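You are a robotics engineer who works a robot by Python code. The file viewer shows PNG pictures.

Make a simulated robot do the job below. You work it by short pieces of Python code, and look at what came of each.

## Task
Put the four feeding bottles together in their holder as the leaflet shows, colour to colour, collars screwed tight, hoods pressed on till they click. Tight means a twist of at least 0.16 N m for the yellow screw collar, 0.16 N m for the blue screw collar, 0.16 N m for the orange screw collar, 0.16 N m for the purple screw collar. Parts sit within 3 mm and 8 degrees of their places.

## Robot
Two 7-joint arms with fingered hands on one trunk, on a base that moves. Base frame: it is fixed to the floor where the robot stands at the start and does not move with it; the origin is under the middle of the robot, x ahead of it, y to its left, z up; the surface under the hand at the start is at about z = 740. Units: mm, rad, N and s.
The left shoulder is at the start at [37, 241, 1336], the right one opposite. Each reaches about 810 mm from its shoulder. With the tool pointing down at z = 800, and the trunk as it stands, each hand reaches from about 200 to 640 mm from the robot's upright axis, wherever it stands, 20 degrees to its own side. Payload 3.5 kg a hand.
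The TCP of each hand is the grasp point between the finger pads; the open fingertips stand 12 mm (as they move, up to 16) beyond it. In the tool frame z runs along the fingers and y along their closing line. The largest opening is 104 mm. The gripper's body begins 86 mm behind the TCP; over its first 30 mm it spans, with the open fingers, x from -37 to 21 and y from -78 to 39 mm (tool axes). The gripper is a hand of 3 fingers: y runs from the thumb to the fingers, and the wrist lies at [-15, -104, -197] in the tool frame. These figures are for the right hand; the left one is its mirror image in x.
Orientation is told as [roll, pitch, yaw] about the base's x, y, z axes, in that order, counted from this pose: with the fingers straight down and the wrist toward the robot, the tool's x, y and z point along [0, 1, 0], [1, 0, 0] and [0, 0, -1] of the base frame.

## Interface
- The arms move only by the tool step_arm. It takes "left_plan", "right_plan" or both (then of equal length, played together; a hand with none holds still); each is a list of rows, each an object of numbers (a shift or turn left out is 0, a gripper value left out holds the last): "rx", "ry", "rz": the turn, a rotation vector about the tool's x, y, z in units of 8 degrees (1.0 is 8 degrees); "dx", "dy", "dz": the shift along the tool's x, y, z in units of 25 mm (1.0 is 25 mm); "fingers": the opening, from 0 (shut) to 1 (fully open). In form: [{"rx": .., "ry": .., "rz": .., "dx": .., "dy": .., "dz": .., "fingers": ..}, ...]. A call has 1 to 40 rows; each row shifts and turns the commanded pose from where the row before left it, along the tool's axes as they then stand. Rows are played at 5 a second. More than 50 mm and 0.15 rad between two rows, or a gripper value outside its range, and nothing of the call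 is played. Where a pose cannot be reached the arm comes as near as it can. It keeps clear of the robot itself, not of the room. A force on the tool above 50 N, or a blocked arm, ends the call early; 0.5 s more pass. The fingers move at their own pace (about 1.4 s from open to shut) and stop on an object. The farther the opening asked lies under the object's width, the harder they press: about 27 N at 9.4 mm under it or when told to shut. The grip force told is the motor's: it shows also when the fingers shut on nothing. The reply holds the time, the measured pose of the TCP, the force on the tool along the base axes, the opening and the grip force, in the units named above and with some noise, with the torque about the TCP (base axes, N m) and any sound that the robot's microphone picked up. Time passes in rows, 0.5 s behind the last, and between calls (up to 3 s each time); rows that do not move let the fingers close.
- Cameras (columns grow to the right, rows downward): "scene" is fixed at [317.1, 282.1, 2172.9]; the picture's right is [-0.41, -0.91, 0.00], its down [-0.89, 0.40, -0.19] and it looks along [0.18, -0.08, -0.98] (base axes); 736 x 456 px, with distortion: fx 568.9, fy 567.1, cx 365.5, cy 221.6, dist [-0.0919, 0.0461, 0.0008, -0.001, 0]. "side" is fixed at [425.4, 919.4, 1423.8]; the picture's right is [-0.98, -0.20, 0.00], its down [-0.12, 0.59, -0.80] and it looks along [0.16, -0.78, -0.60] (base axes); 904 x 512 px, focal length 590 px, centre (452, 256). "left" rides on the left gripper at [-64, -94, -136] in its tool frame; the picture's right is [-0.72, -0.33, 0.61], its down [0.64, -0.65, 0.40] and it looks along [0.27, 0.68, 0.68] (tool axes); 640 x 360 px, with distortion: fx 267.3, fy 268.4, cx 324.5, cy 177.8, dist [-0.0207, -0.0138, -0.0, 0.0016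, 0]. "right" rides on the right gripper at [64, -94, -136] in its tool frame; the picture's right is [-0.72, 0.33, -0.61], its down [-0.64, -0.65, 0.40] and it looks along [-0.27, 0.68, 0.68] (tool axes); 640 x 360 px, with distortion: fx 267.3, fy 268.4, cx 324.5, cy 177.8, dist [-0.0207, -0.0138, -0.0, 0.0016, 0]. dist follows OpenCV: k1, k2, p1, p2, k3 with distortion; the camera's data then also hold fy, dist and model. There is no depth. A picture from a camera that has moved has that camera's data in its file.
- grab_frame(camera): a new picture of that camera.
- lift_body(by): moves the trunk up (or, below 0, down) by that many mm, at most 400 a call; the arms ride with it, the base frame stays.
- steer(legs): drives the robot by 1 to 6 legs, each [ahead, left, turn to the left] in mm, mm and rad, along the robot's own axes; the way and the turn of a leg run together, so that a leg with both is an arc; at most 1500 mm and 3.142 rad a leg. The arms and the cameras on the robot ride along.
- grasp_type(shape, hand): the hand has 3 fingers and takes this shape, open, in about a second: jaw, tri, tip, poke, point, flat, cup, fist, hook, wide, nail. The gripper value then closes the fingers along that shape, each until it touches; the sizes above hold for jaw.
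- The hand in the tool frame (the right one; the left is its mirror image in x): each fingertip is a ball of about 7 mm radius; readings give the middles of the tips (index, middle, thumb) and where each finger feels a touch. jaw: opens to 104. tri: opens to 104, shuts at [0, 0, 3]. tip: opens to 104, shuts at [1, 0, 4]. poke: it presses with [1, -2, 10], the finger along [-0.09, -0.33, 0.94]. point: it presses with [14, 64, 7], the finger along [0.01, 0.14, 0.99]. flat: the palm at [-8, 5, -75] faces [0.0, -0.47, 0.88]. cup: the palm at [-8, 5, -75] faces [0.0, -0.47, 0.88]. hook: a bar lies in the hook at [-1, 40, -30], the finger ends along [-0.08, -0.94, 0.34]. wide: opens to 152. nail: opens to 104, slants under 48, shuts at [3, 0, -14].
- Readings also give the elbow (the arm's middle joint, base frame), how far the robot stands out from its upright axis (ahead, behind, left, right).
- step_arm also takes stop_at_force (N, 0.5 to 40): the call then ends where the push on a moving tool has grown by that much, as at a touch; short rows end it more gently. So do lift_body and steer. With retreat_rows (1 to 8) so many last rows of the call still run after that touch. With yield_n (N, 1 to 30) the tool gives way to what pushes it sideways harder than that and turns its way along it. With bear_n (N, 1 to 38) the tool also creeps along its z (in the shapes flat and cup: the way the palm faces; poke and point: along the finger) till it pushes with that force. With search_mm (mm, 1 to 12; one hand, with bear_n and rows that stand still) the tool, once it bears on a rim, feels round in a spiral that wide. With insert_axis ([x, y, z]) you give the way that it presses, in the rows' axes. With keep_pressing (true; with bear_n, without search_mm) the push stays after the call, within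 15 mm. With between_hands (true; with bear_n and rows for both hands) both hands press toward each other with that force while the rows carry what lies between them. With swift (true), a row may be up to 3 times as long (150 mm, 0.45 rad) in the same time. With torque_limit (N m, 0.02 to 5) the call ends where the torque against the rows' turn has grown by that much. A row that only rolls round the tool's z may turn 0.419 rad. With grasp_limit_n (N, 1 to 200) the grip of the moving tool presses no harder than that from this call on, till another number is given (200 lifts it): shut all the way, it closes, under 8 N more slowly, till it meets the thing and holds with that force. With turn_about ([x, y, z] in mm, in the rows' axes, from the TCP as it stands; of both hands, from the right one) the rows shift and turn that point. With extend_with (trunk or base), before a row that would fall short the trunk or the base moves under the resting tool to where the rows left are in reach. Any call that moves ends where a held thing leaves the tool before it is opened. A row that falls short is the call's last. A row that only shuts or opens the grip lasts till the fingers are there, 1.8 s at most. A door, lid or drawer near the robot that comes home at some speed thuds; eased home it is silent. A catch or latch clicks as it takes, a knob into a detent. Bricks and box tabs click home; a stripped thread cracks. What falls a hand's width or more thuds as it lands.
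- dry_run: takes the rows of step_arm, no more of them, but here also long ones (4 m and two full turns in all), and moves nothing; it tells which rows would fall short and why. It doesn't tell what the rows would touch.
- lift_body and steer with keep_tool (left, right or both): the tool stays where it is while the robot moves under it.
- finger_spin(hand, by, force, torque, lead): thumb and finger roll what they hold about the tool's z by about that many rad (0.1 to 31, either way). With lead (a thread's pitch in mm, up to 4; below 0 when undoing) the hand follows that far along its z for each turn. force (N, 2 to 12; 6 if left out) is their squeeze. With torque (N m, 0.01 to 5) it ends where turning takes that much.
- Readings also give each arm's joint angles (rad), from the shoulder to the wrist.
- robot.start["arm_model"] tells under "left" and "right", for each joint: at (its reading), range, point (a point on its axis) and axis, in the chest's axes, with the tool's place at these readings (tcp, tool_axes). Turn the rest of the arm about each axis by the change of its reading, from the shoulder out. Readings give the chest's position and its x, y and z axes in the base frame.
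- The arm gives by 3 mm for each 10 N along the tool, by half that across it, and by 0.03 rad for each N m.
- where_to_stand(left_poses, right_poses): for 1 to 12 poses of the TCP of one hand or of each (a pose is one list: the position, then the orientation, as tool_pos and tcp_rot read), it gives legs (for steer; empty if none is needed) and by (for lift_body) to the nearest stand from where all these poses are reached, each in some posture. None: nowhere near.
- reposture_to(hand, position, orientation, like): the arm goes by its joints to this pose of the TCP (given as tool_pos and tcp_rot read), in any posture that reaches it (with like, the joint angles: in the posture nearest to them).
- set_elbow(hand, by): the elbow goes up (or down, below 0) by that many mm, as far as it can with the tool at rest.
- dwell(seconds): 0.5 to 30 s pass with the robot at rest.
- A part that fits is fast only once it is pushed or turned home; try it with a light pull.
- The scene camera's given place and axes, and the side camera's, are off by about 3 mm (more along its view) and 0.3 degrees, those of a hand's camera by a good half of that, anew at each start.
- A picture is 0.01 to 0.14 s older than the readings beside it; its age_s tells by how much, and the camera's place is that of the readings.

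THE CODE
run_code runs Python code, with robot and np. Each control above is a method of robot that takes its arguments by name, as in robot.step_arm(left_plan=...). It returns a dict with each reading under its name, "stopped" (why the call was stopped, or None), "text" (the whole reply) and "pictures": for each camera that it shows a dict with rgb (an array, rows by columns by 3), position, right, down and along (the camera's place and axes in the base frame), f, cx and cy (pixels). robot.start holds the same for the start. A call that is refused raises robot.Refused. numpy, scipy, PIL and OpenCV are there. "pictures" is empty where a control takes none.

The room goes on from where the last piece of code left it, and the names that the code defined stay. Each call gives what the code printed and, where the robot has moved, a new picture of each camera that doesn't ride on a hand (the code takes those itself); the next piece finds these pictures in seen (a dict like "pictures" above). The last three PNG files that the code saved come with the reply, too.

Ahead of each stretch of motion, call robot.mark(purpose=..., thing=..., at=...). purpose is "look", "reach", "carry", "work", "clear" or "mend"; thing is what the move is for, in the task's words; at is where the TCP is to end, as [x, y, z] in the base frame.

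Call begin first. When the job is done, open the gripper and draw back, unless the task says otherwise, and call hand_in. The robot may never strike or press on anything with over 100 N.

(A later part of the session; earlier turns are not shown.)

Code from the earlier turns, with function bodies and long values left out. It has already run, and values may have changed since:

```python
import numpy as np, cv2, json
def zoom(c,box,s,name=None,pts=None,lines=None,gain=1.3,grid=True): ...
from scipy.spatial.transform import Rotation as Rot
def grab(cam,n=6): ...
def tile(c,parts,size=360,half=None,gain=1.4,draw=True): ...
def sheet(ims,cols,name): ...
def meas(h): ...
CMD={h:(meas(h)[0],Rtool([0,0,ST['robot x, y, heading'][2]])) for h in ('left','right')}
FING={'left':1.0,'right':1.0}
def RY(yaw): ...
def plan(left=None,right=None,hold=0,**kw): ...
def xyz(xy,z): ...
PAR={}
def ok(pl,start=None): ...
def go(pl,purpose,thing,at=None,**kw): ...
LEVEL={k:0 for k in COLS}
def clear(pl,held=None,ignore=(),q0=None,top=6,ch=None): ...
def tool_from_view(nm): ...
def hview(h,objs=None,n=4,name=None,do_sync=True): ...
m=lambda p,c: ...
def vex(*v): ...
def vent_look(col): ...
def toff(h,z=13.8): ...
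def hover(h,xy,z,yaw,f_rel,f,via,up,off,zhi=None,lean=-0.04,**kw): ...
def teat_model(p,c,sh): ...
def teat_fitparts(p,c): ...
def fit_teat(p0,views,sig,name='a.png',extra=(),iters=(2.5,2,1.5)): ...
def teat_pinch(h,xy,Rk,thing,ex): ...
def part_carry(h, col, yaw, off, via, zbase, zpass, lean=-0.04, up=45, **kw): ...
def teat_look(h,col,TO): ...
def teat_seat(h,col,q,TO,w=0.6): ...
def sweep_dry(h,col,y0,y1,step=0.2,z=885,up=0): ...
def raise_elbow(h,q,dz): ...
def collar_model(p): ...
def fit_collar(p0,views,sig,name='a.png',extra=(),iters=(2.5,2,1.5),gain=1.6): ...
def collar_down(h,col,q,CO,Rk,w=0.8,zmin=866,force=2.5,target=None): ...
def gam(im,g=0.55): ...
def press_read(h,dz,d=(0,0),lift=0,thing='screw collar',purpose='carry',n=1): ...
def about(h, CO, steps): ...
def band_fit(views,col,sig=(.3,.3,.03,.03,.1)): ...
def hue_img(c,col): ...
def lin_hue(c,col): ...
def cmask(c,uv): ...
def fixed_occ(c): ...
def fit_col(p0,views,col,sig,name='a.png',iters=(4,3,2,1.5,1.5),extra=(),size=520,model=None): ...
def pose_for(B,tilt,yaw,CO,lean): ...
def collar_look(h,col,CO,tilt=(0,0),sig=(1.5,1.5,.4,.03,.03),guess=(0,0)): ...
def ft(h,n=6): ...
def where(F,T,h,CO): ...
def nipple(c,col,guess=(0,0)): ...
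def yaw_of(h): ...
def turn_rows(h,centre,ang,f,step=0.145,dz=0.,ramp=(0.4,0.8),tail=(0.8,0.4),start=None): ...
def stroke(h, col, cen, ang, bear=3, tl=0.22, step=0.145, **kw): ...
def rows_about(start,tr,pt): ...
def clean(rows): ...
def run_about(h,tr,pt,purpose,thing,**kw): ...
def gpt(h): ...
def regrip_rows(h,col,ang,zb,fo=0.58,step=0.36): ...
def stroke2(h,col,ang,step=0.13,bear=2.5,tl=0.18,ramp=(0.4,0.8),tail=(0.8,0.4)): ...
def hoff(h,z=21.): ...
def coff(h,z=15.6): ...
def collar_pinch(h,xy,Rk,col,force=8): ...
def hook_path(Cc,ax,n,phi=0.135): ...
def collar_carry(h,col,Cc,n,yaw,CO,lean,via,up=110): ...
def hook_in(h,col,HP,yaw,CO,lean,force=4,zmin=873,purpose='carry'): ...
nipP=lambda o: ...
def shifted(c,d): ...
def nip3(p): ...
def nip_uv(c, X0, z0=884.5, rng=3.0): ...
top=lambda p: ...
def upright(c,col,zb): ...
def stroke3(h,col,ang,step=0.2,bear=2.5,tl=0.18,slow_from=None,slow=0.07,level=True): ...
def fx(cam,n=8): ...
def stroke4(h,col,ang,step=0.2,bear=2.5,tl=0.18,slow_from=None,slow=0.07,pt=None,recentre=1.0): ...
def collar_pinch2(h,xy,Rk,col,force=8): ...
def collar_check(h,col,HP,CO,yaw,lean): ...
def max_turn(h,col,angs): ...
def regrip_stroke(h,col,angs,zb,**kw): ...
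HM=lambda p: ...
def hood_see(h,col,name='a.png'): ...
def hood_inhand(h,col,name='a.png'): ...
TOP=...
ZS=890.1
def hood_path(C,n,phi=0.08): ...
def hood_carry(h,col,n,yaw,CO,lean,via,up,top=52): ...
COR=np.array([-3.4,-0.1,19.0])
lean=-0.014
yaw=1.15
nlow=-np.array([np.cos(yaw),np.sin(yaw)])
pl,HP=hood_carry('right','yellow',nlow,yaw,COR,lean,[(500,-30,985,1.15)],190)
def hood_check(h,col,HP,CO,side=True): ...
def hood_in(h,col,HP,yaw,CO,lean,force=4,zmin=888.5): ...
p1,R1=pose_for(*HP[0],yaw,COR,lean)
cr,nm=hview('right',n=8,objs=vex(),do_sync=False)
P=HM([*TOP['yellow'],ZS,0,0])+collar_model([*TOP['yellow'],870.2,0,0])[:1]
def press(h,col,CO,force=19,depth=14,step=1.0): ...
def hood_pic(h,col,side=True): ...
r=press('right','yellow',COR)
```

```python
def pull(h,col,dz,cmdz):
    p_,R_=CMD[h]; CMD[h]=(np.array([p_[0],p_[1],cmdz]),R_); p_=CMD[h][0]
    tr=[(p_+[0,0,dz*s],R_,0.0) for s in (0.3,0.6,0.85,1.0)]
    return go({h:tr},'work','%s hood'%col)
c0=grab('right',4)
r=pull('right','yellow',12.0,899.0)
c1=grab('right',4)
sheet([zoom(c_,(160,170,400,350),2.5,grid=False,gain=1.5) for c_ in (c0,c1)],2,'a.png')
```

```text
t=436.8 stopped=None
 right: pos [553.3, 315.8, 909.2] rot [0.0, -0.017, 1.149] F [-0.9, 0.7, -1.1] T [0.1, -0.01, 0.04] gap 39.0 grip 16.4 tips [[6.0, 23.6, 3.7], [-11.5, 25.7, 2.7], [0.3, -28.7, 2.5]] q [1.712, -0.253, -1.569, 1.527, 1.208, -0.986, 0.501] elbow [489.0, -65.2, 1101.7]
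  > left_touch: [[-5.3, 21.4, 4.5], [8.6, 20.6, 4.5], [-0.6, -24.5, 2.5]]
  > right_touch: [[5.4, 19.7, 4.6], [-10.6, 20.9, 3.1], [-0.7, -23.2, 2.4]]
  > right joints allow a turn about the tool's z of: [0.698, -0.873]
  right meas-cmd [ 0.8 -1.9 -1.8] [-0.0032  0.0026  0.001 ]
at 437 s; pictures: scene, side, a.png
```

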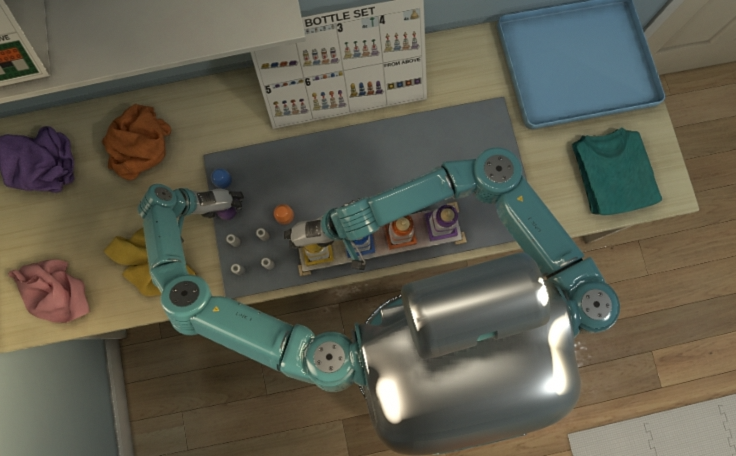

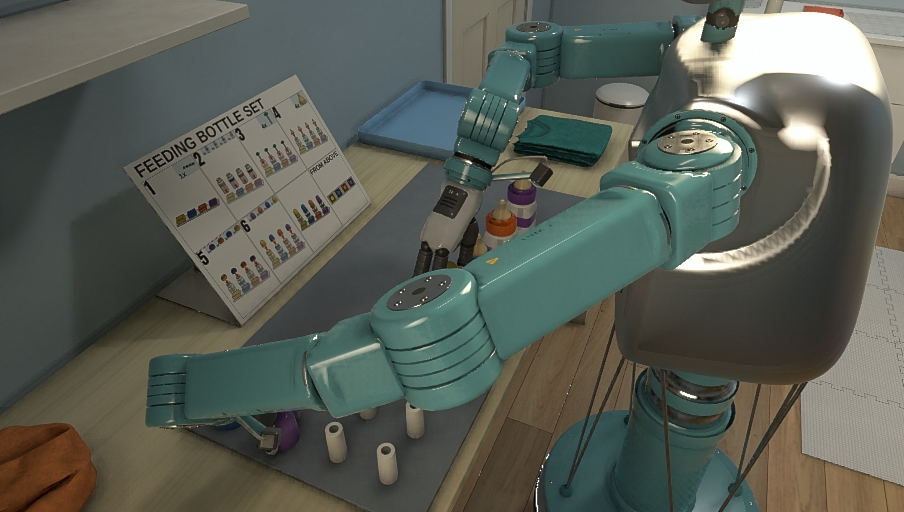

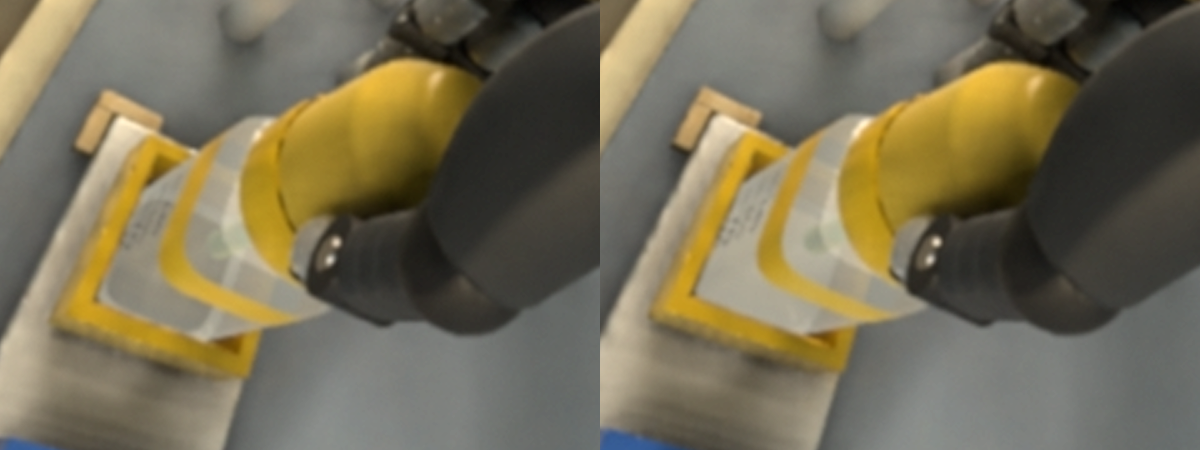

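```python
LEVEL['yellow']=5
COL=np.array([2.5,-1.2,18.9]); leanL=-0.016; yawL=-1.6; nL=-np.array([np.cos(yawL),np.sin(yawL)])
HP=hood_path(TOP['purple'],nL); p1,R1_=pose_for(*HP[0],yawL,COL,leanL)
pL,RL=CMD['left']; pR,RR=CMD['right']
dn=pR-[0,0,3.0]
save=dict(CMD); CMD['right']=(dn,RR); fR=FING['right']; FING['right']=0.58
pl=plan(left=[(pL+[0,0,150],None,0.0),(np.array([640,250,985.]),None,0.0),(p1+[0,0,55],R1_,0.0),(p1,R1_,0.0)],
        right=[(dn+[0,0,65],None,0.58),(np.array([555,40,990.]),None,0.58),(np.array([520,-300,990.]),RY(1.15),0.58)],blend=[45,50,18],acc=10,vmax=38,vend=4,wmax=0.14)
CMD.update(save); FING['right']=fR
pl['right']=[(dn,RR,0.0),(dn,RR,0.0),(dn,RR,0.58)]+pl['right']; pl['left']=[(pL,RL,0.0)]*3+pl['left']
clear({'left':pl['left']},held=(24,19,42)); clear({'right':pl['right']}); print(ok(pl))
for a,b in zip(pl['left'],pl['right']): print(a[0].round(0),b[0].round(0),b[2],round(float(np.linalg.norm(a[0]-b[0]))))
```

```text
left rows 27 ikerr 0.2 end q [ 2.09  0.36 -1.91  2.22  1.17 -0.58  0.74] elbow [ 586.  383. 1200.] min elbow z 1074
    [('held', 'A_purple', -27, 26), ('tip', 'A_purple', 10, 25), ('fing', 'A_purple', 16, 26), ('thumb', 'A_purple', 20, 26), ('held', 'A_orange', 28, 20), ('tip', 'A_orange', 35, 21)]
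right rows 27 ikerr 0.2 end q [ 1.61  1.34 -1.16  1.69  2.11 -1.47 -0.98] elbow [ 221. -407. 1116.] min elbow z 1101
    [('tip', 'A_yellow', -2, 0), ('thumb', 'A_yellow', 1, 0), ('fing', 'A_yellow', 9, 0), ('palm', 'A_yellow', 31, 0), ('tip', 'A_blue', 33, 7), ('thumb', 'A_blue', 38, 2)]
True
[745. 487. 768.] [553. 317. 907.] 0.0 292
[745. 487. 768.] [553. 317. 907.] 0.0 292
[745. 487. 768.] [553. 317. 907.] 0.58 292
[745. 487. 777.] [553. 317. 916.] 0.58 291
[745. 487. 796.] [553. 317. 932.] 0.58 290
[745. 487. 825.] [553. 310. 956.] 0.58 291
[745. 487. 861.] [553. 285. 973.] 0.58 300
[743. 483. 898.] [553. 251. 977.] 0.58 310
[733. 460. 924.] [554. 217. 979.] 0.58 307
[719. 428. 935.] [554. 183. 981.] 0.58 299
[704. 395. 944.] [554. 149. 983.] 0.58 291
[690. 362. 953.] [554. 115. 985.] 0.58 284
[675. 330. 962.] [555.  81. 987.] 0.58 277
[661. 297. 972.] [554.  48. 989.] 0.5799999999999998 272
[645. 264. 979.] [552.  14. 990.] 0.58 268
[628. 232. 983.] [549. -20. 990.] 0.58 265
[608. 201. 983.] [545. -54. 990.] 0.58 263
[588. 170. 982.] [542. -88. 990.] 0.58 262
[567. 139. 981.] [ 538. -122.  990.] 0.58 263
[547. 108. 980.] [ 535. -155.  990.] 0.58 264
[527.  77. 979.] [ 531. -189.  990.] 0.58 267
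[507.  47. 978.] [ 528. -221.  990.] 0.58 269
[489.  20. 976.] [ 525. -248.  990.] 0.58 271
[483.  10. 957.] [ 523. -270.  990.] 0.58 284
[483.  10. 939.] [ 522. -285.  990.] 0.58 302
[483.  10. 927.] [ 520. -295.  990.] 0.58 314
[483.  10. 922.] [ 520. -300.  990.] 0.58 320
at 437 s; pictures: scene, side
```

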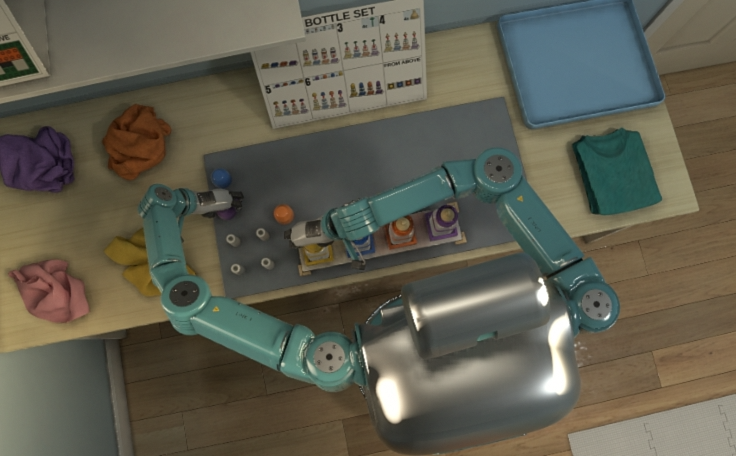

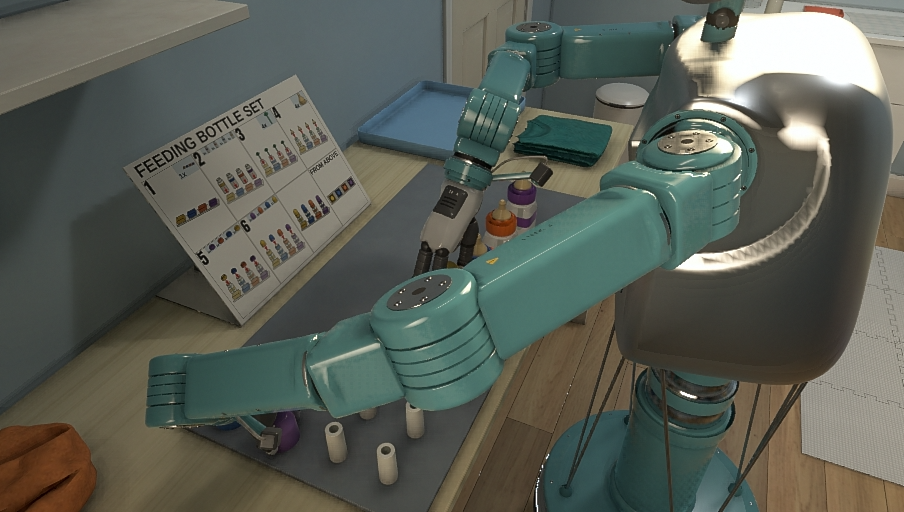

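```python
r=go(pl,'carry','purple hood',at=p1)
cr,c,pv,Rv=hood_check('left','purple',HP,COL,side=True)
zoom(cr,(0,0,640,360),2,'b.png',grid=False,gain=1.6);
```

```text
t=443.7 stopped=None
 left: pos [483.2, 9.3, 923.4] rot [-0.001, -0.093, -1.595] F [-0.1, 0.0, 0.6] T [-0.01, 0.01, 0.0] gap 38.1 grip 11.5 tips [[-7.1, 26.1, 3.9], [10.8, 25.7, 4.2], [0.6, -29.1, 3.1]] q [2.051, 0.365, -1.888, 2.21, 1.171, -0.606, 0.726] elbow [587.2, 381.1, 1196.6]
 right: pos [517.6, -300.7, 991.5] rot [-0.005, 0.001, 1.15] F [-0.5, 0.3, 0.4] T [0.0, -0.04, 0.0] gap 59.0 grip 0.0 tips [[6.1, 36.9, 3.8], [-11.1, 37.2, 3.8], [-0.3, -38.3, 3.5]] q [1.62, 1.346, -1.178, 1.696, 2.108, -1.464, -0.988] elbow [217.5, -404.6, 1117.8]
  > left_touch: [[-5.6, 21.4, 3.4], [8.6, 22.2, 4.2], [-0.1, -24.3, 2.5]]
  > left joints allow a turn about the tool's z of: [0.175, -2.269]
  > right joints allow a turn about the tool's z of: [3.665, -2.269]
  left meas-cmd [ 0.6 -0.7  1.9] [0.0031 0.0009 0.0049]
  right meas-cmd [-2.4 -0.7  1.5] [-0.003  -0.0042  0.    ]
kin: meas-plan [ 0.56 -0.65  1.85]
left122 153 mad 0.31 [ 0.   -0.26  0.4 ] [ 0.6 -0.7 -0.2]
view: tool-based minus plan [-0.05 -1.58  0.33]
at 444 s; pictures: scene, side, a.png, b.png
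```

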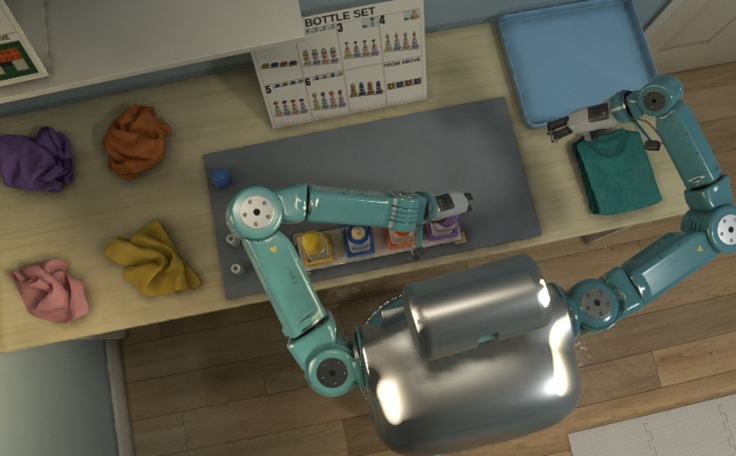

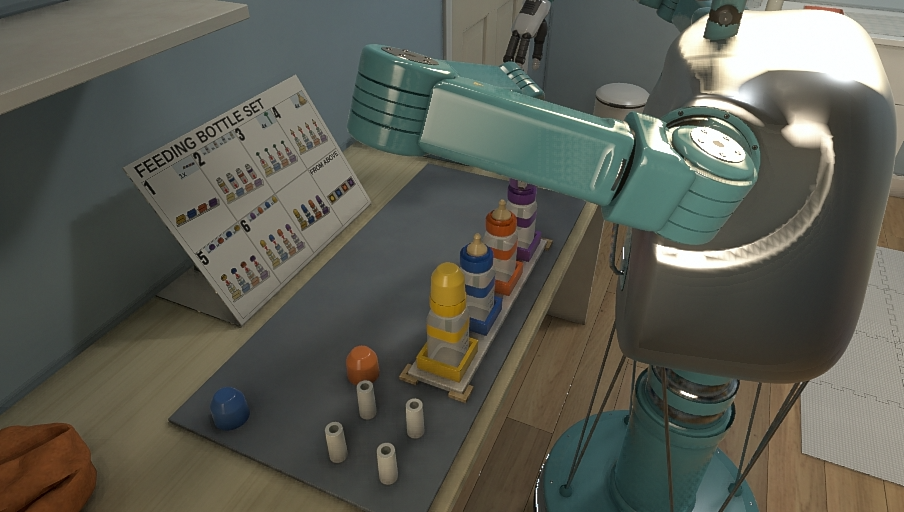

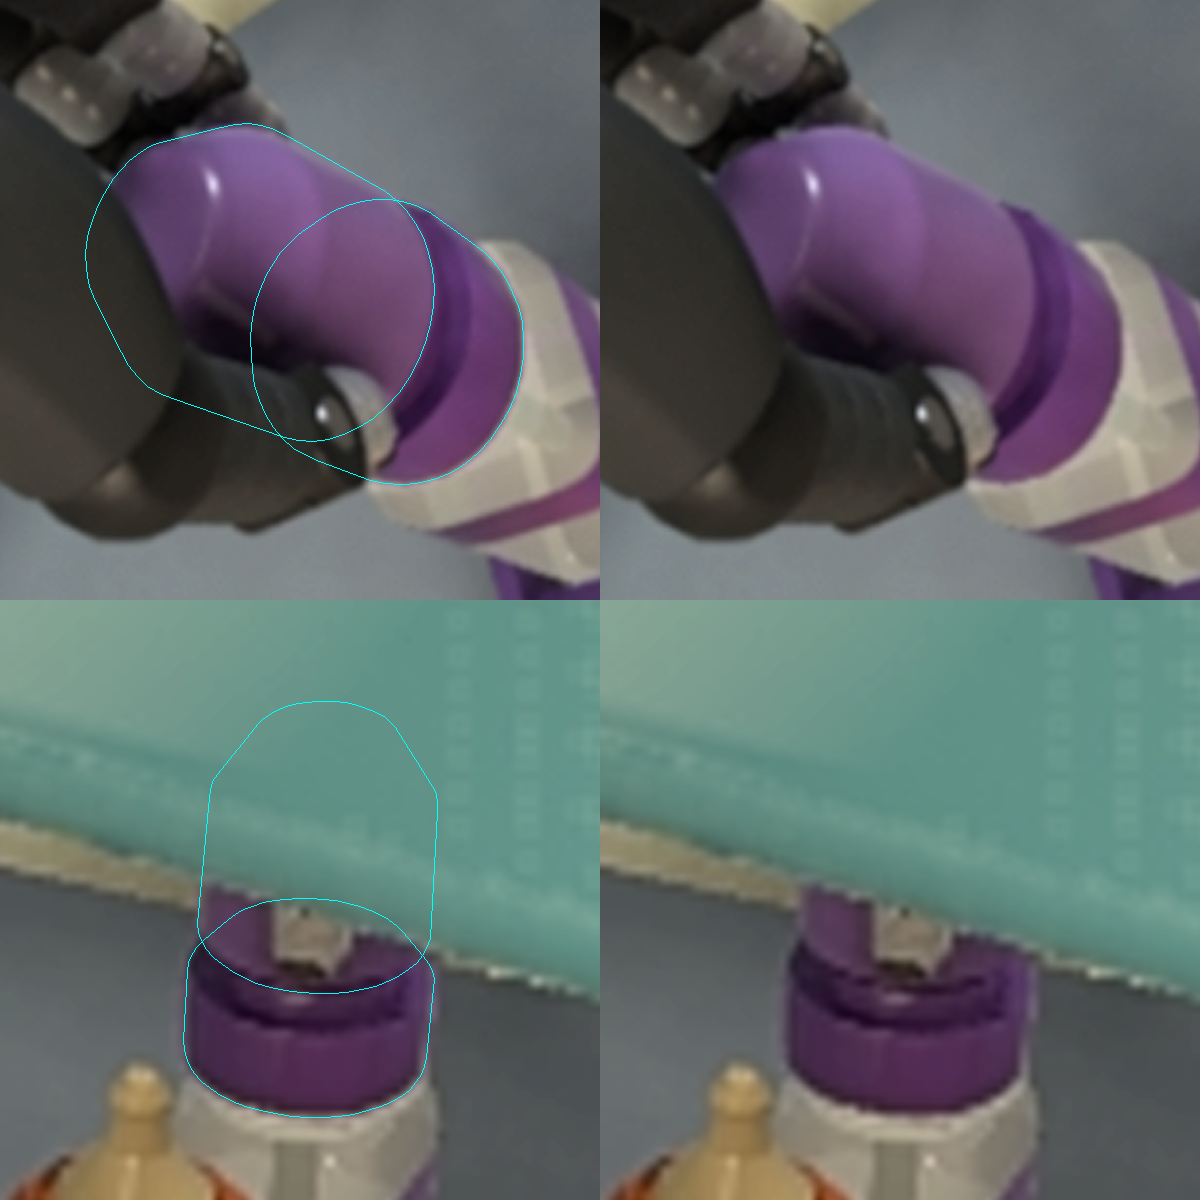

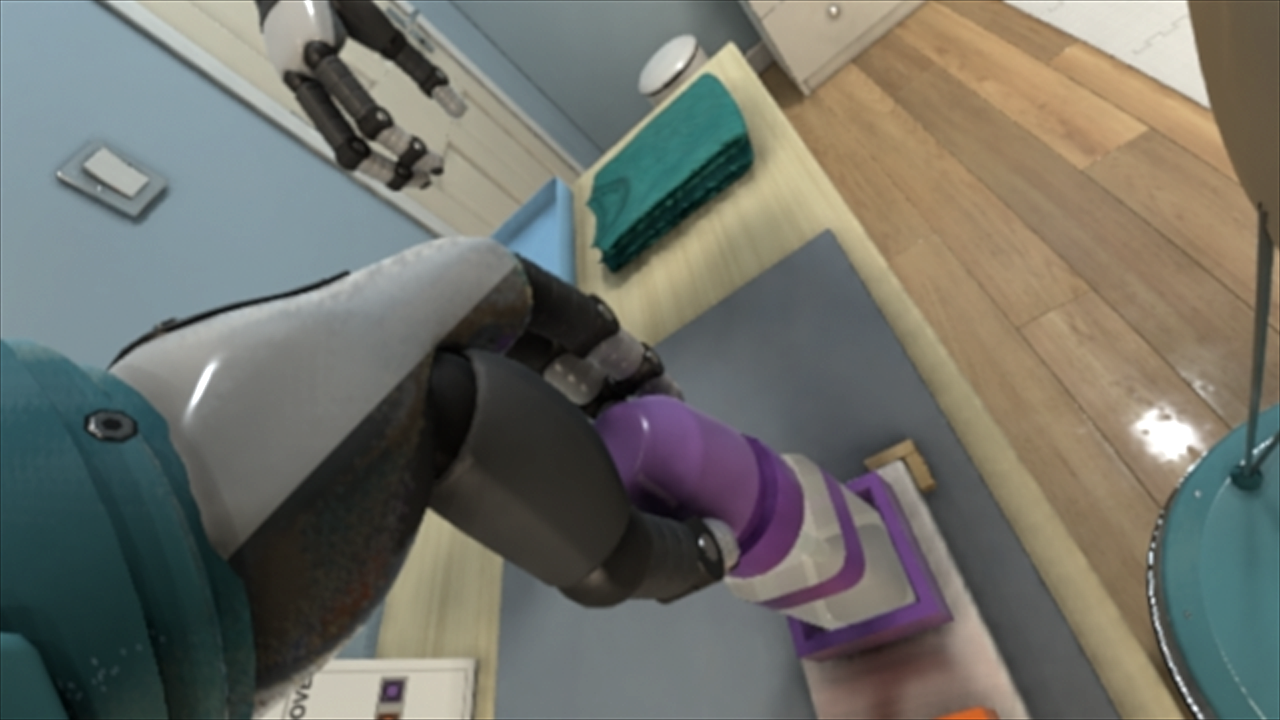

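```python
p1,R1=pose_for(*HP[0],yawL,COL,leanL); CMD['left']=(p1+[0.1,-1.0,0.8],Rot.from_rotvec([0.002,0.0,0.002]).as_matrix()@R1)
def hood_in(h,col,HP,yaw,CO,lean,force=4,zmin=888.5,**kw):
    K_=HP[1:]+[(xyz(TOP[col],z),np.zeros(2)) for z in np.arange(891,zmin-0.1,-1.2)]
    tr=[(*pose_for(b,t,yaw,CO,lean),0.0) for b,t in K_]
    r=go({h:tr},'carry','%s hood'%col,stop_at_force=force,**kw)
    p,R=meas(h); print('B',(p+R@CO-xyz(TOP[col],0)).round(1)); return r
r=hood_in('left','purple',HP,yawL,COL,leanL,grasp_limit_n=17)
hood_pic('left','purple')
```

```text
t=446.5 stopped=stopped in row 11 (left hand): the force on the tool changed by as much as was asked; the commanded pose now lies on the row's line, as far along as the tool got
 left: pos [482.0, 6.0, 911.0] rot [-0.005, -0.023, -1.599] F [-0.5, 0.5, 0.6] T [0.0, -0.01, 0.0] gap 38.1 grip 15.8 tips [[-7.1, 26.1, 3.9], [11.3, 24.4, 3.7], [-1.0, -29.0, 3.2]] q [2.063, 0.302, -1.906, 2.159, 1.253, -0.635, 0.681] elbow [586.8, 364.0, 1197.5]
  > left_touch: [[-5.1, 21.5, 4.2], [8.5, 21.3, 4.2], [-1.3, -24.1, 3.4]]
  > left joints allow a turn about the tool's z of: [0.175, -2.443]
  > stopped in row 11 (left hand): the force on the tool changed by as much as was asked; the commanded pose now lies on the row's line, as far along as the tool got
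  left meas-cmd [-0.5 -0.7  3.5] [-0.0069  0.0052  0.0009]
  CMD reset
B [ -0.6  -0.8 892.1]
left123 181 mad 0.35 [ 0.15 -0.01  0.63] [ 0.2 -0.5 -0.1]
at 447 s; pictures: scene, side, a.png
```

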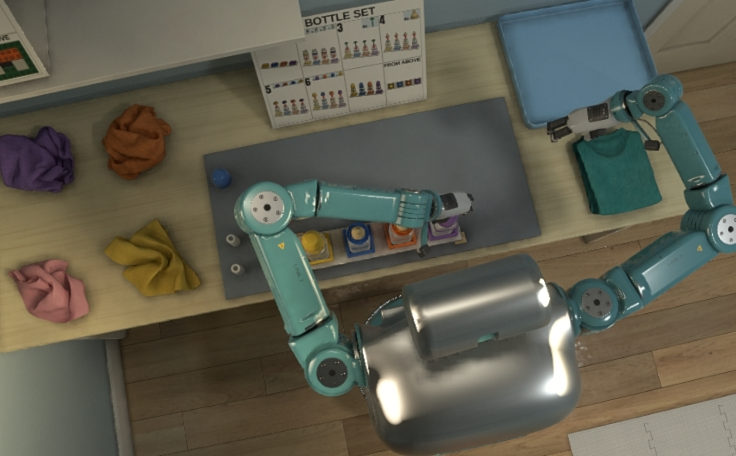

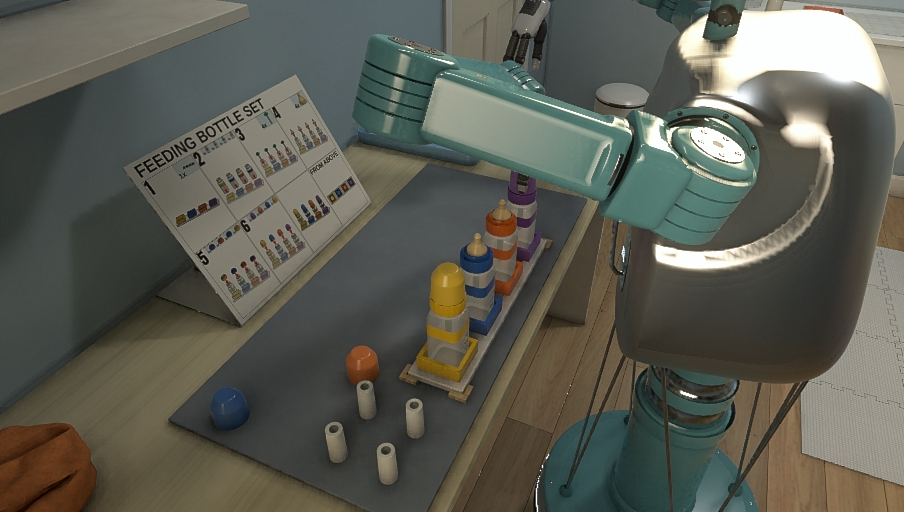

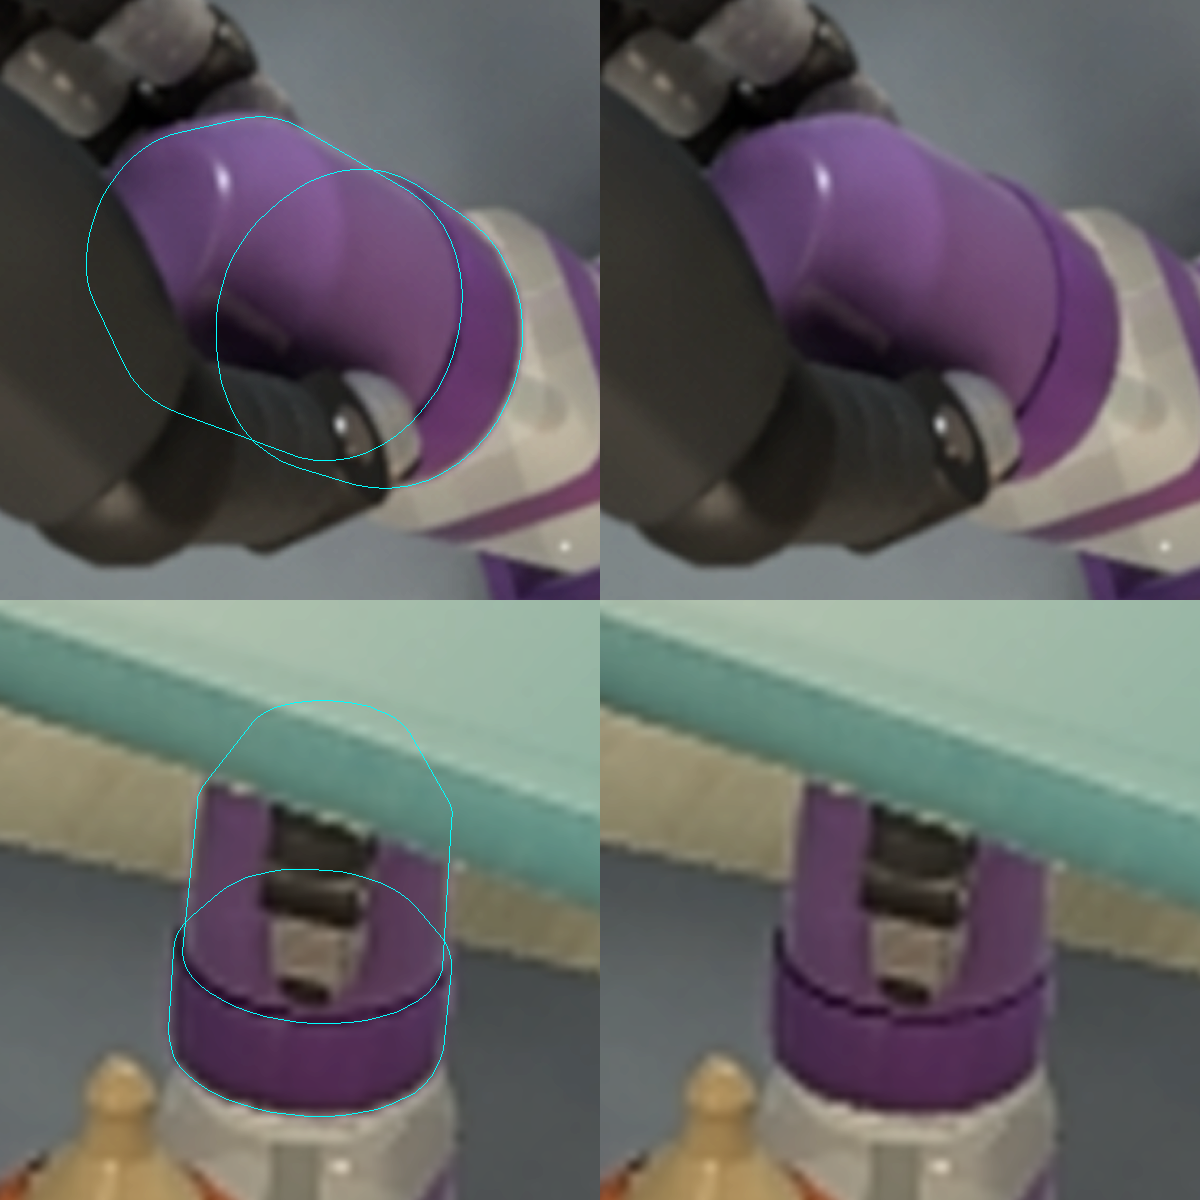

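```python
z0=CMD['left'][0][2]
r=press('left','purple',COL,depth=13)
hood_pic('left','purple')
```

```text
t=449.4 stopped=None
 left: pos [481.8, 4.8, 906.9] rot [0.002, -0.023, -1.598] F [-0.7, 1.7, 19.4] T [0.08, -0.03, 0.0] gap 38.3 grip 17.1 tips [[-7.2, 24.6, 4.7], [12.5, 25.2, 3.9], [0.5, -29.1, 3.0]] q [2.047, 0.295, -1.908, 2.155, 1.223, -0.639, 0.693] elbow [585.0, 360.2, 1195.6]
  > left_touch: [[-4.4, 21.3, 5.0], [10.5, 21.6, 4.3], [-0.2, -23.9, 3.4]]
  > left joints allow a turn about the tool's z of: [0.175, -2.443]
  > heard: snap
  left meas-cmd [-0.2 -1.2  8.9] [-0.0002 -0.007   0.0012]
  CMD reset
B [ -0.7  -2.  888. ]
['heard: snap']
left124 175 mad 0.25 [ 0.61  0.47 -0.31] [-1.3  0.9 -0.2]
at 452 s; pictures: scene, side, a.png
```

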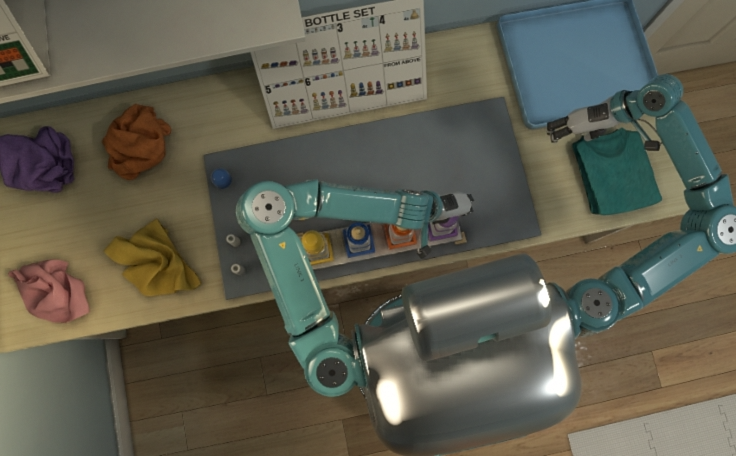

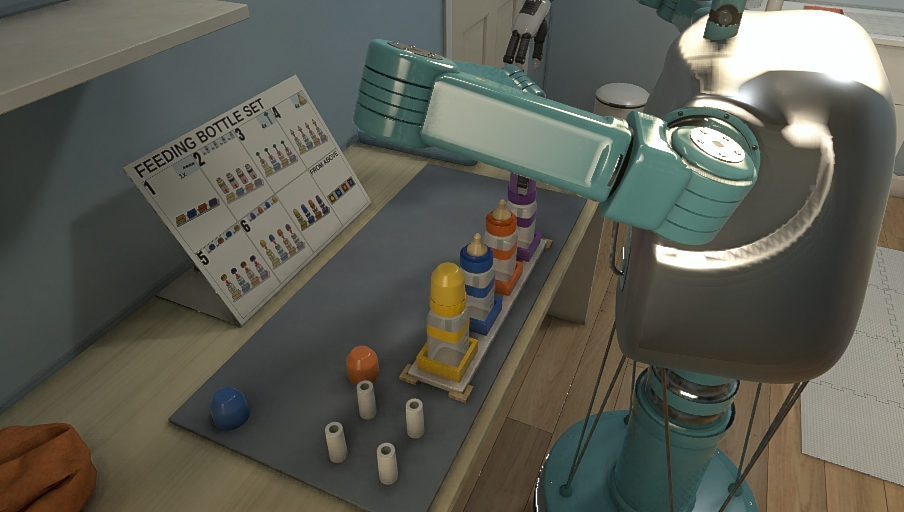

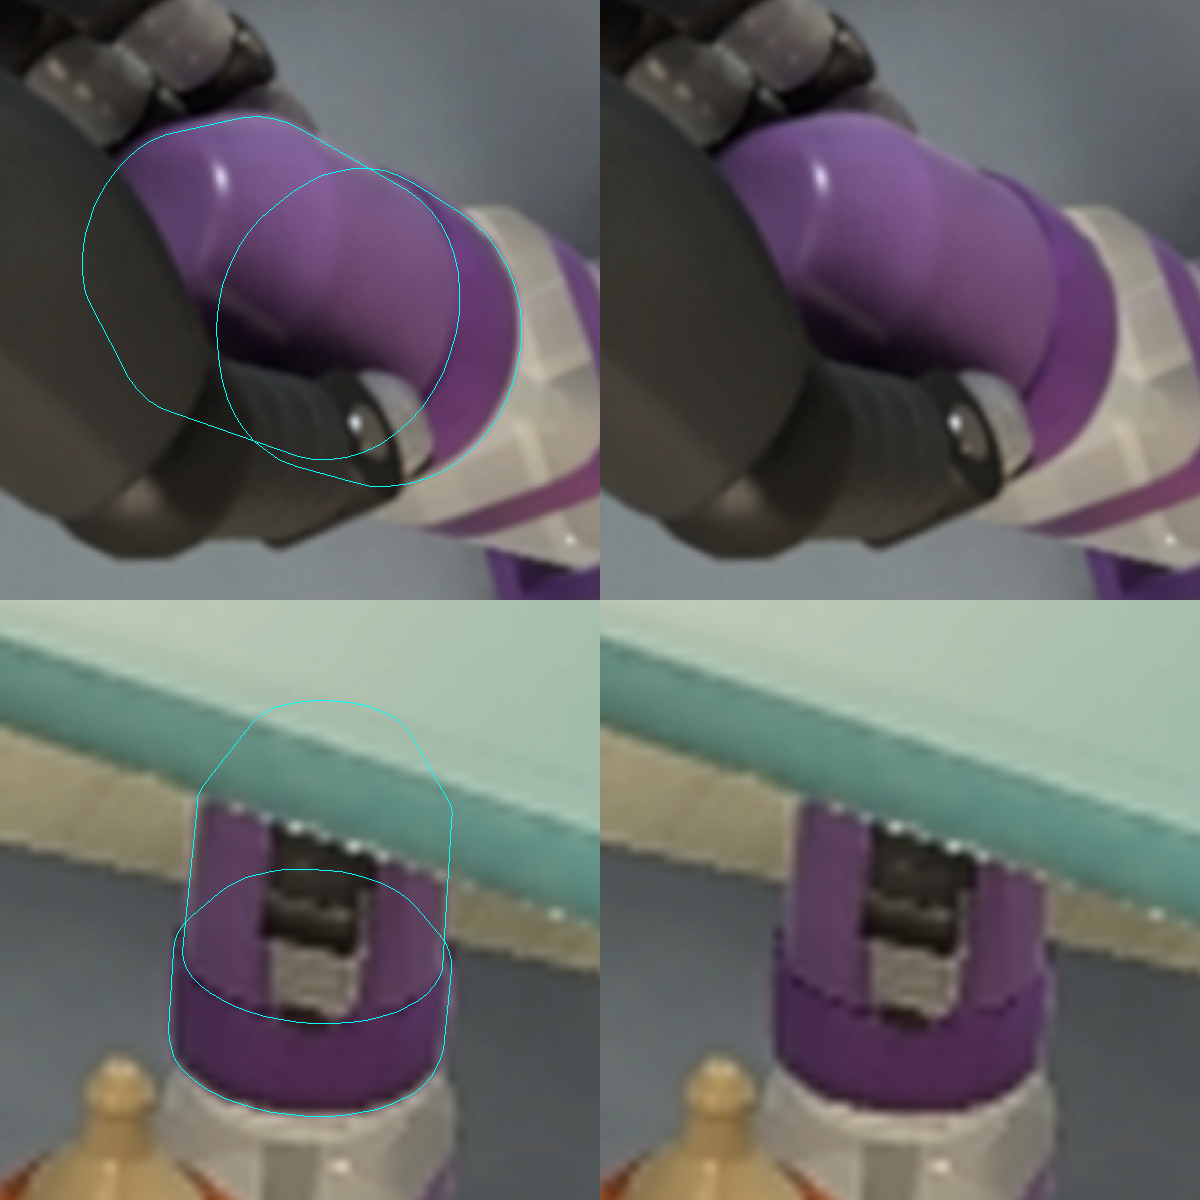

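```python
c0=grab('left',4); s0=fx('side',4)
CMD['left']=(CMD['left'][0]+[0.3,1.2,0],CMD['left'][1])
r=pull('left','purple',13.5,z0-13)
c1=grab('left',4); s1=fx('side',4)
sheet([zoom(c_,(260,170,500,350),2.5,grid=False,gain=1.5) for c_ in (c0,c1)]+[zoom(c_,(470,170,590,260),5,gain=1.3) for c_ in (s0,s1)],2,'a.png')
```

```text
t=452.8 stopped=None
 left: pos [482.0, 6.2, 911.3] rot [-0.001, -0.014, -1.598] F [-0.7, -0.6, -1.2] T [-0.05, -0.01, 0.0] gap 38.3 grip 11.6 tips [[-7.2, 24.6, 4.7], [12.0, 25.7, 3.8], [0.5, -29.1, 3.0]] q [2.061, 0.302, -1.899, 2.161, 1.255, -0.646, 0.677] elbow [582.5, 364.4, 1201.5]
  > left_touch: [[-4.1, 20.6, 4.4], [10.2, 20.8, 4.5], [-1.2, -23.9, 2.8]]
  > left joints allow a turn about the tool's z of: [0.175, -2.443]
  left meas-cmd [-0.1  0.2 -0.2] [ 0.0091  0.0028 -0.0001]
at 453 s; pictures: scene, side, a.png
```

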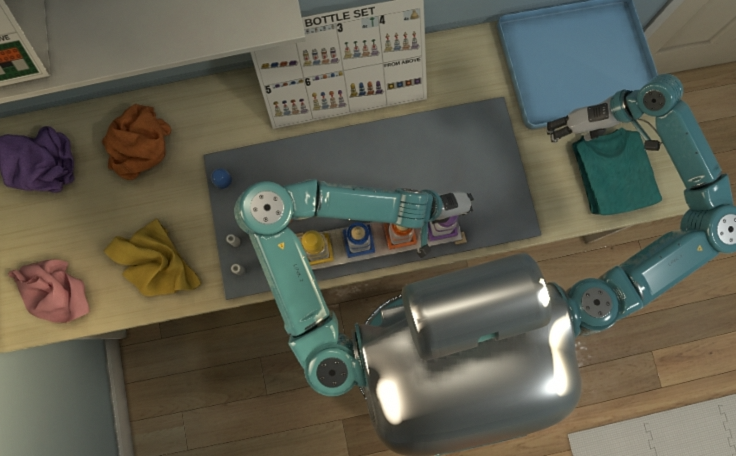

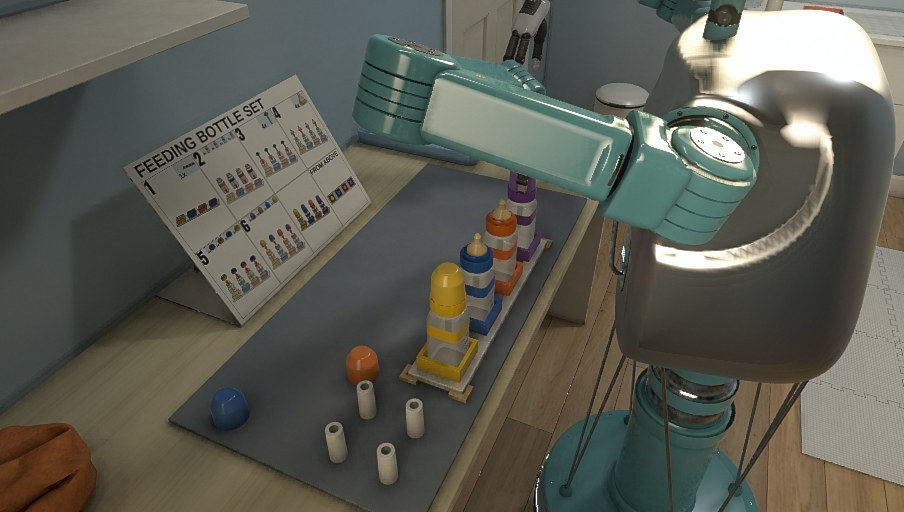

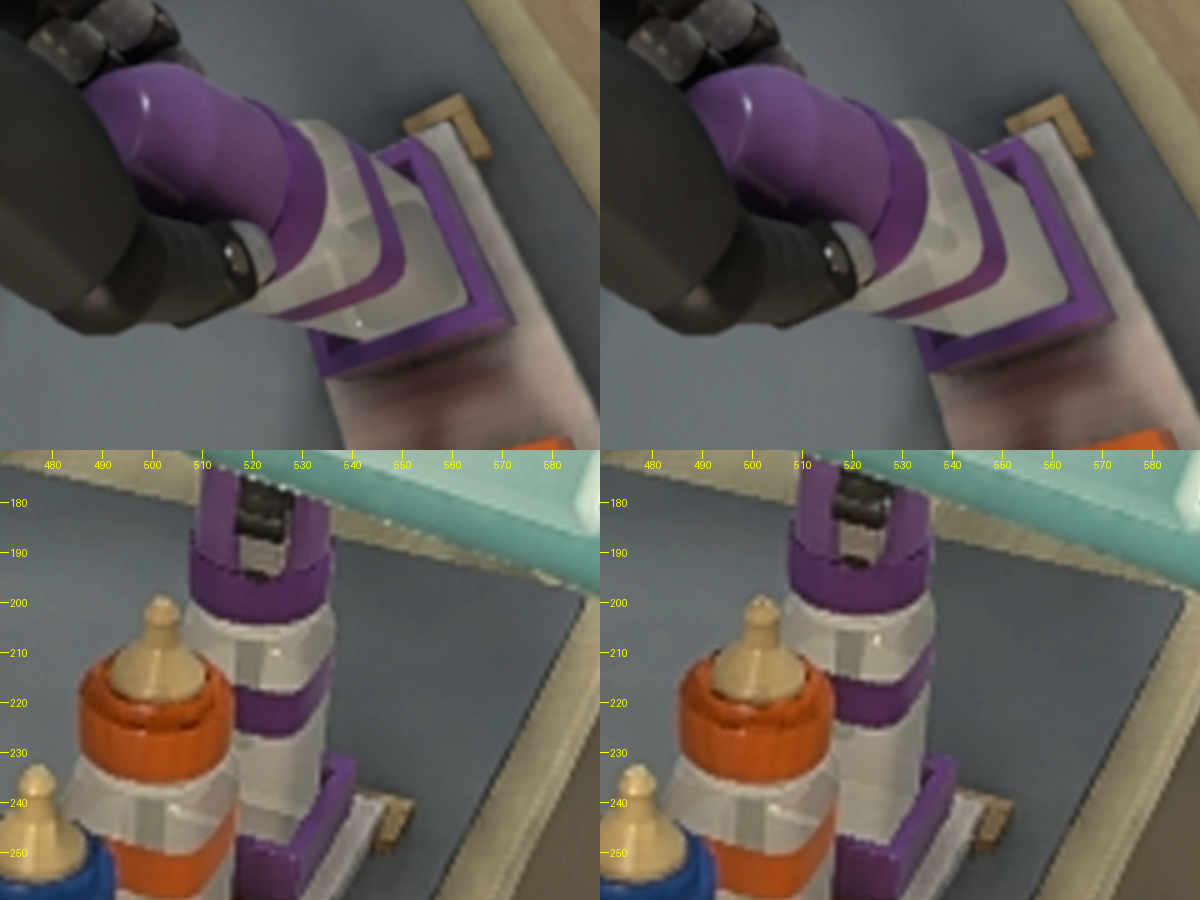

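```python
LEVEL['purple']=5
def setdown_hover(h,dz,xy,yaw,via,up=62,z=826,zhi=880,**kw):
    p_,R_=CMD[h]; dn=p_-[0,0,dz]; save=dict(CMD); f=FING[h]; CMD[h]=(dn,R_)
    pl,Rk,tp=hover(h,xy,z,yaw,0.58,0.58,via,up,hoff(h,19),lean=-0.015,zhi=zhi,**kw)
    CMD.update(save); FING[h]=f
    pl[h]=[(p_-[0,0,dz*0.65],R_,0.0),(dn,R_,0.0)]+pl[h]
    return pl,Rk,tp
for yw in (-1.6,-1.9,-2.1):
    pl,Rk,tp=setdown_hover('left',4.5,PAR['h_orange'],yw,[(590,130,975)],up=66)
    pl2={'left':pl['left']+[(tp+[0,0,24],Rk,0.58),(tp,Rk,0.58)]}
    print(yw); qe=clear(pl2,top=10); print(ok(pl2))
for t in pl['left']: print(t[0].round(0),t[2],end=' ')
```

```text
-1.6
left rows 21 ikerr 0.3 end q [ 1.63  1.19 -1.92  1.63  2.22 -0.8  -1.36] elbow [ 484.  598. 1094.] min elbow z 1094
    [('tip', 'A_purple', -1, 0), ('thumb', 'A_purple', 2, 0), ('tip', 'h_orange', 4, 19), ('fing', 'A_purple', 7, 0), ('thumb', 'h_orange', 7, 20), ('thumb', 'v_0s', 10, 20), ('fing', 'h_orange', 12, 20), ('tip', 'v_0s', 21, 19), ('palm', 'A_purple', 31, 1), ('tip', 'A_orange', 34, 6)]
True
-1.9
left rows 21 ikerr 0.3 end q [ 1.59  1.1  -1.86  1.49  2.27 -1.03 -1.63] elbow [ 504.  579. 1087.] min elbow z 1087
    [('tip', 'A_purple', -1, 0), ('thumb', 'A_purple', 2, 0), ('tip', 'h_orange', 4, 19), ('fing', 'A_purple', 7, 0), ('thumb', 'h_orange', 7, 20), ('fing', 'h_orange', 12, 20), ('thumb', 'v_0s', 23, 20), ('tip', 'v_0s', 30, 19), ('palm', 'A_purple', 31, 1), ('tip', 'A_orange', 34, 6)]
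True
-2.1
left rows 21 ikerr 0.3 end q [ 1.58  1.03 -1.83  1.4   2.26 -1.18 -1.79] elbow [ 517.  564. 1082.] min elbow z 1082
    [('tip', 'A_purple', -1, 0), ('thumb', 'A_purple', 2, 0), ('tip', 'h_orange', 4, 19), ('fing', 'A_purple', 7, 0), ('thumb', 'h_orange', 7, 20), ('fing', 'h_orange', 12, 20), ('palm', 'A_purple', 31, 1), ('thumb', 'v_0s', 31, 20), ('fing', 'p_0', 33, 20), ('tip', 'A_orange', 34, 6)]
True
[482.   6. 909.] 0.0 [482.   6. 907.] 0.0 [482.   6. 907.] 0.58 [482.   6. 918.] 0.58 [482.   6. 941.] 0.58 [493.  19. 969.] 0.58 [520.  50. 974.] 0.58 [548.  81. 974.] 0.58 [574. 114. 973.] 0.58 [595. 149. 966.] 0.58 [610. 185. 952.] 0.58 [623. 222. 937.] 0.58 [637. 258. 921.] 0.58 [650. 295. 906.] 0.58 [663. 330. 891.] 0.58 [671. 351. 870.] 0.58 [673. 357. 848.] 0.5800000000000001 [673. 358. 833.] 0.58 [673. 358. 826.] 0.58
at 453 s; pictures: scene, side
```

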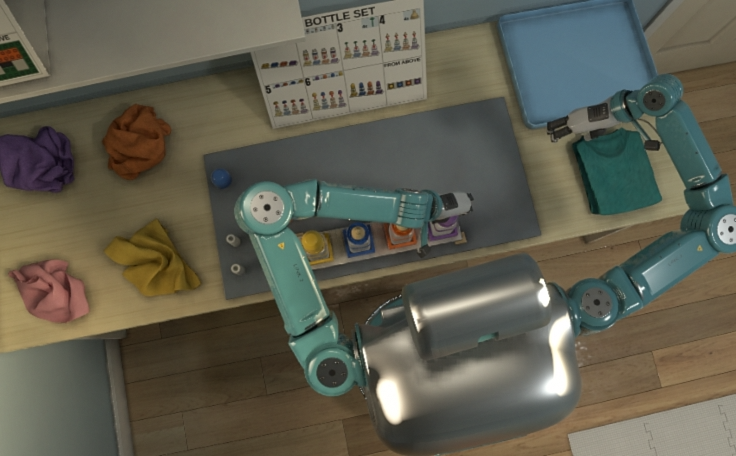

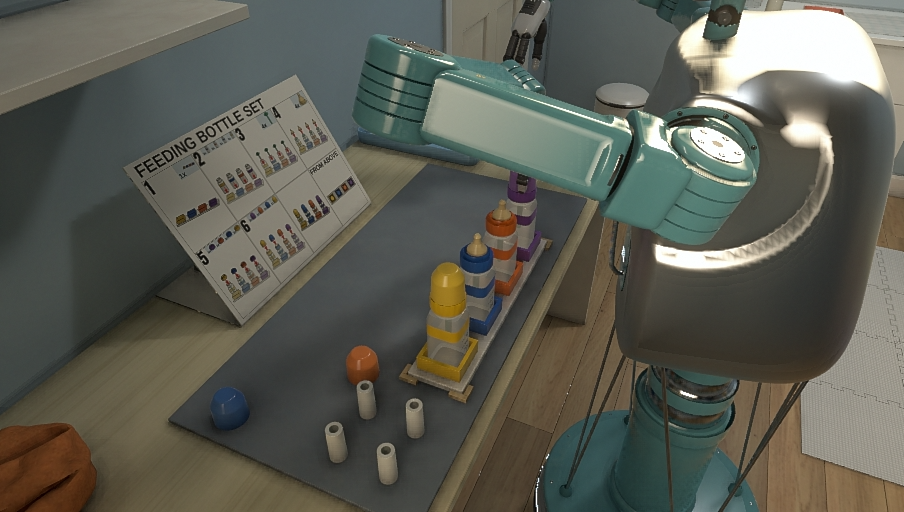

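```python
pl,Rk,tp=setdown_hover('left',4.5,PAR['h_orange'],-2.0,[(595,130,975)],up=66)
r=go(pl,'reach','orange hood',at=tp)
dL=hood_see('left','orange')
```

```text
t=457.9 stopped=None
 left: pos [674.3, 358.2, 825.6] rot [0.0, -0.017, -2.004] F [0.0, 0.8, -0.4] T [-0.02, 0.03, -0.02] gap 58.5 grip 0.0 tips [[-5.7, 37.1, 4.1], [10.4, 36.9, 3.4], [0.0, -38.1, 3.3]] q [1.677, 1.119, -1.784, 1.52, 2.243, -1.216, -1.606] elbow [504.5, 581.6, 1104.6]
  > left joints allow a turn about the tool's z of: [1.92, -3.84]
  left meas-cmd [ 1.5  1.  -0.4] [-0.0018  0.0008 -0.004 ]
left125 305 mad 0.24 [ 0.16 -0.33  0.13] [-1.   0.4 -1.2]
[675.39 356.92 749.13  -0.     0.  ] view-cmd [ 1.2   0.36 -0.11] meas-cmd [ 1.04  0.68 -0.28] rel corr [-1.38  0.02 -0.06]
at 458 s; pictures: scene, side, a.png
```

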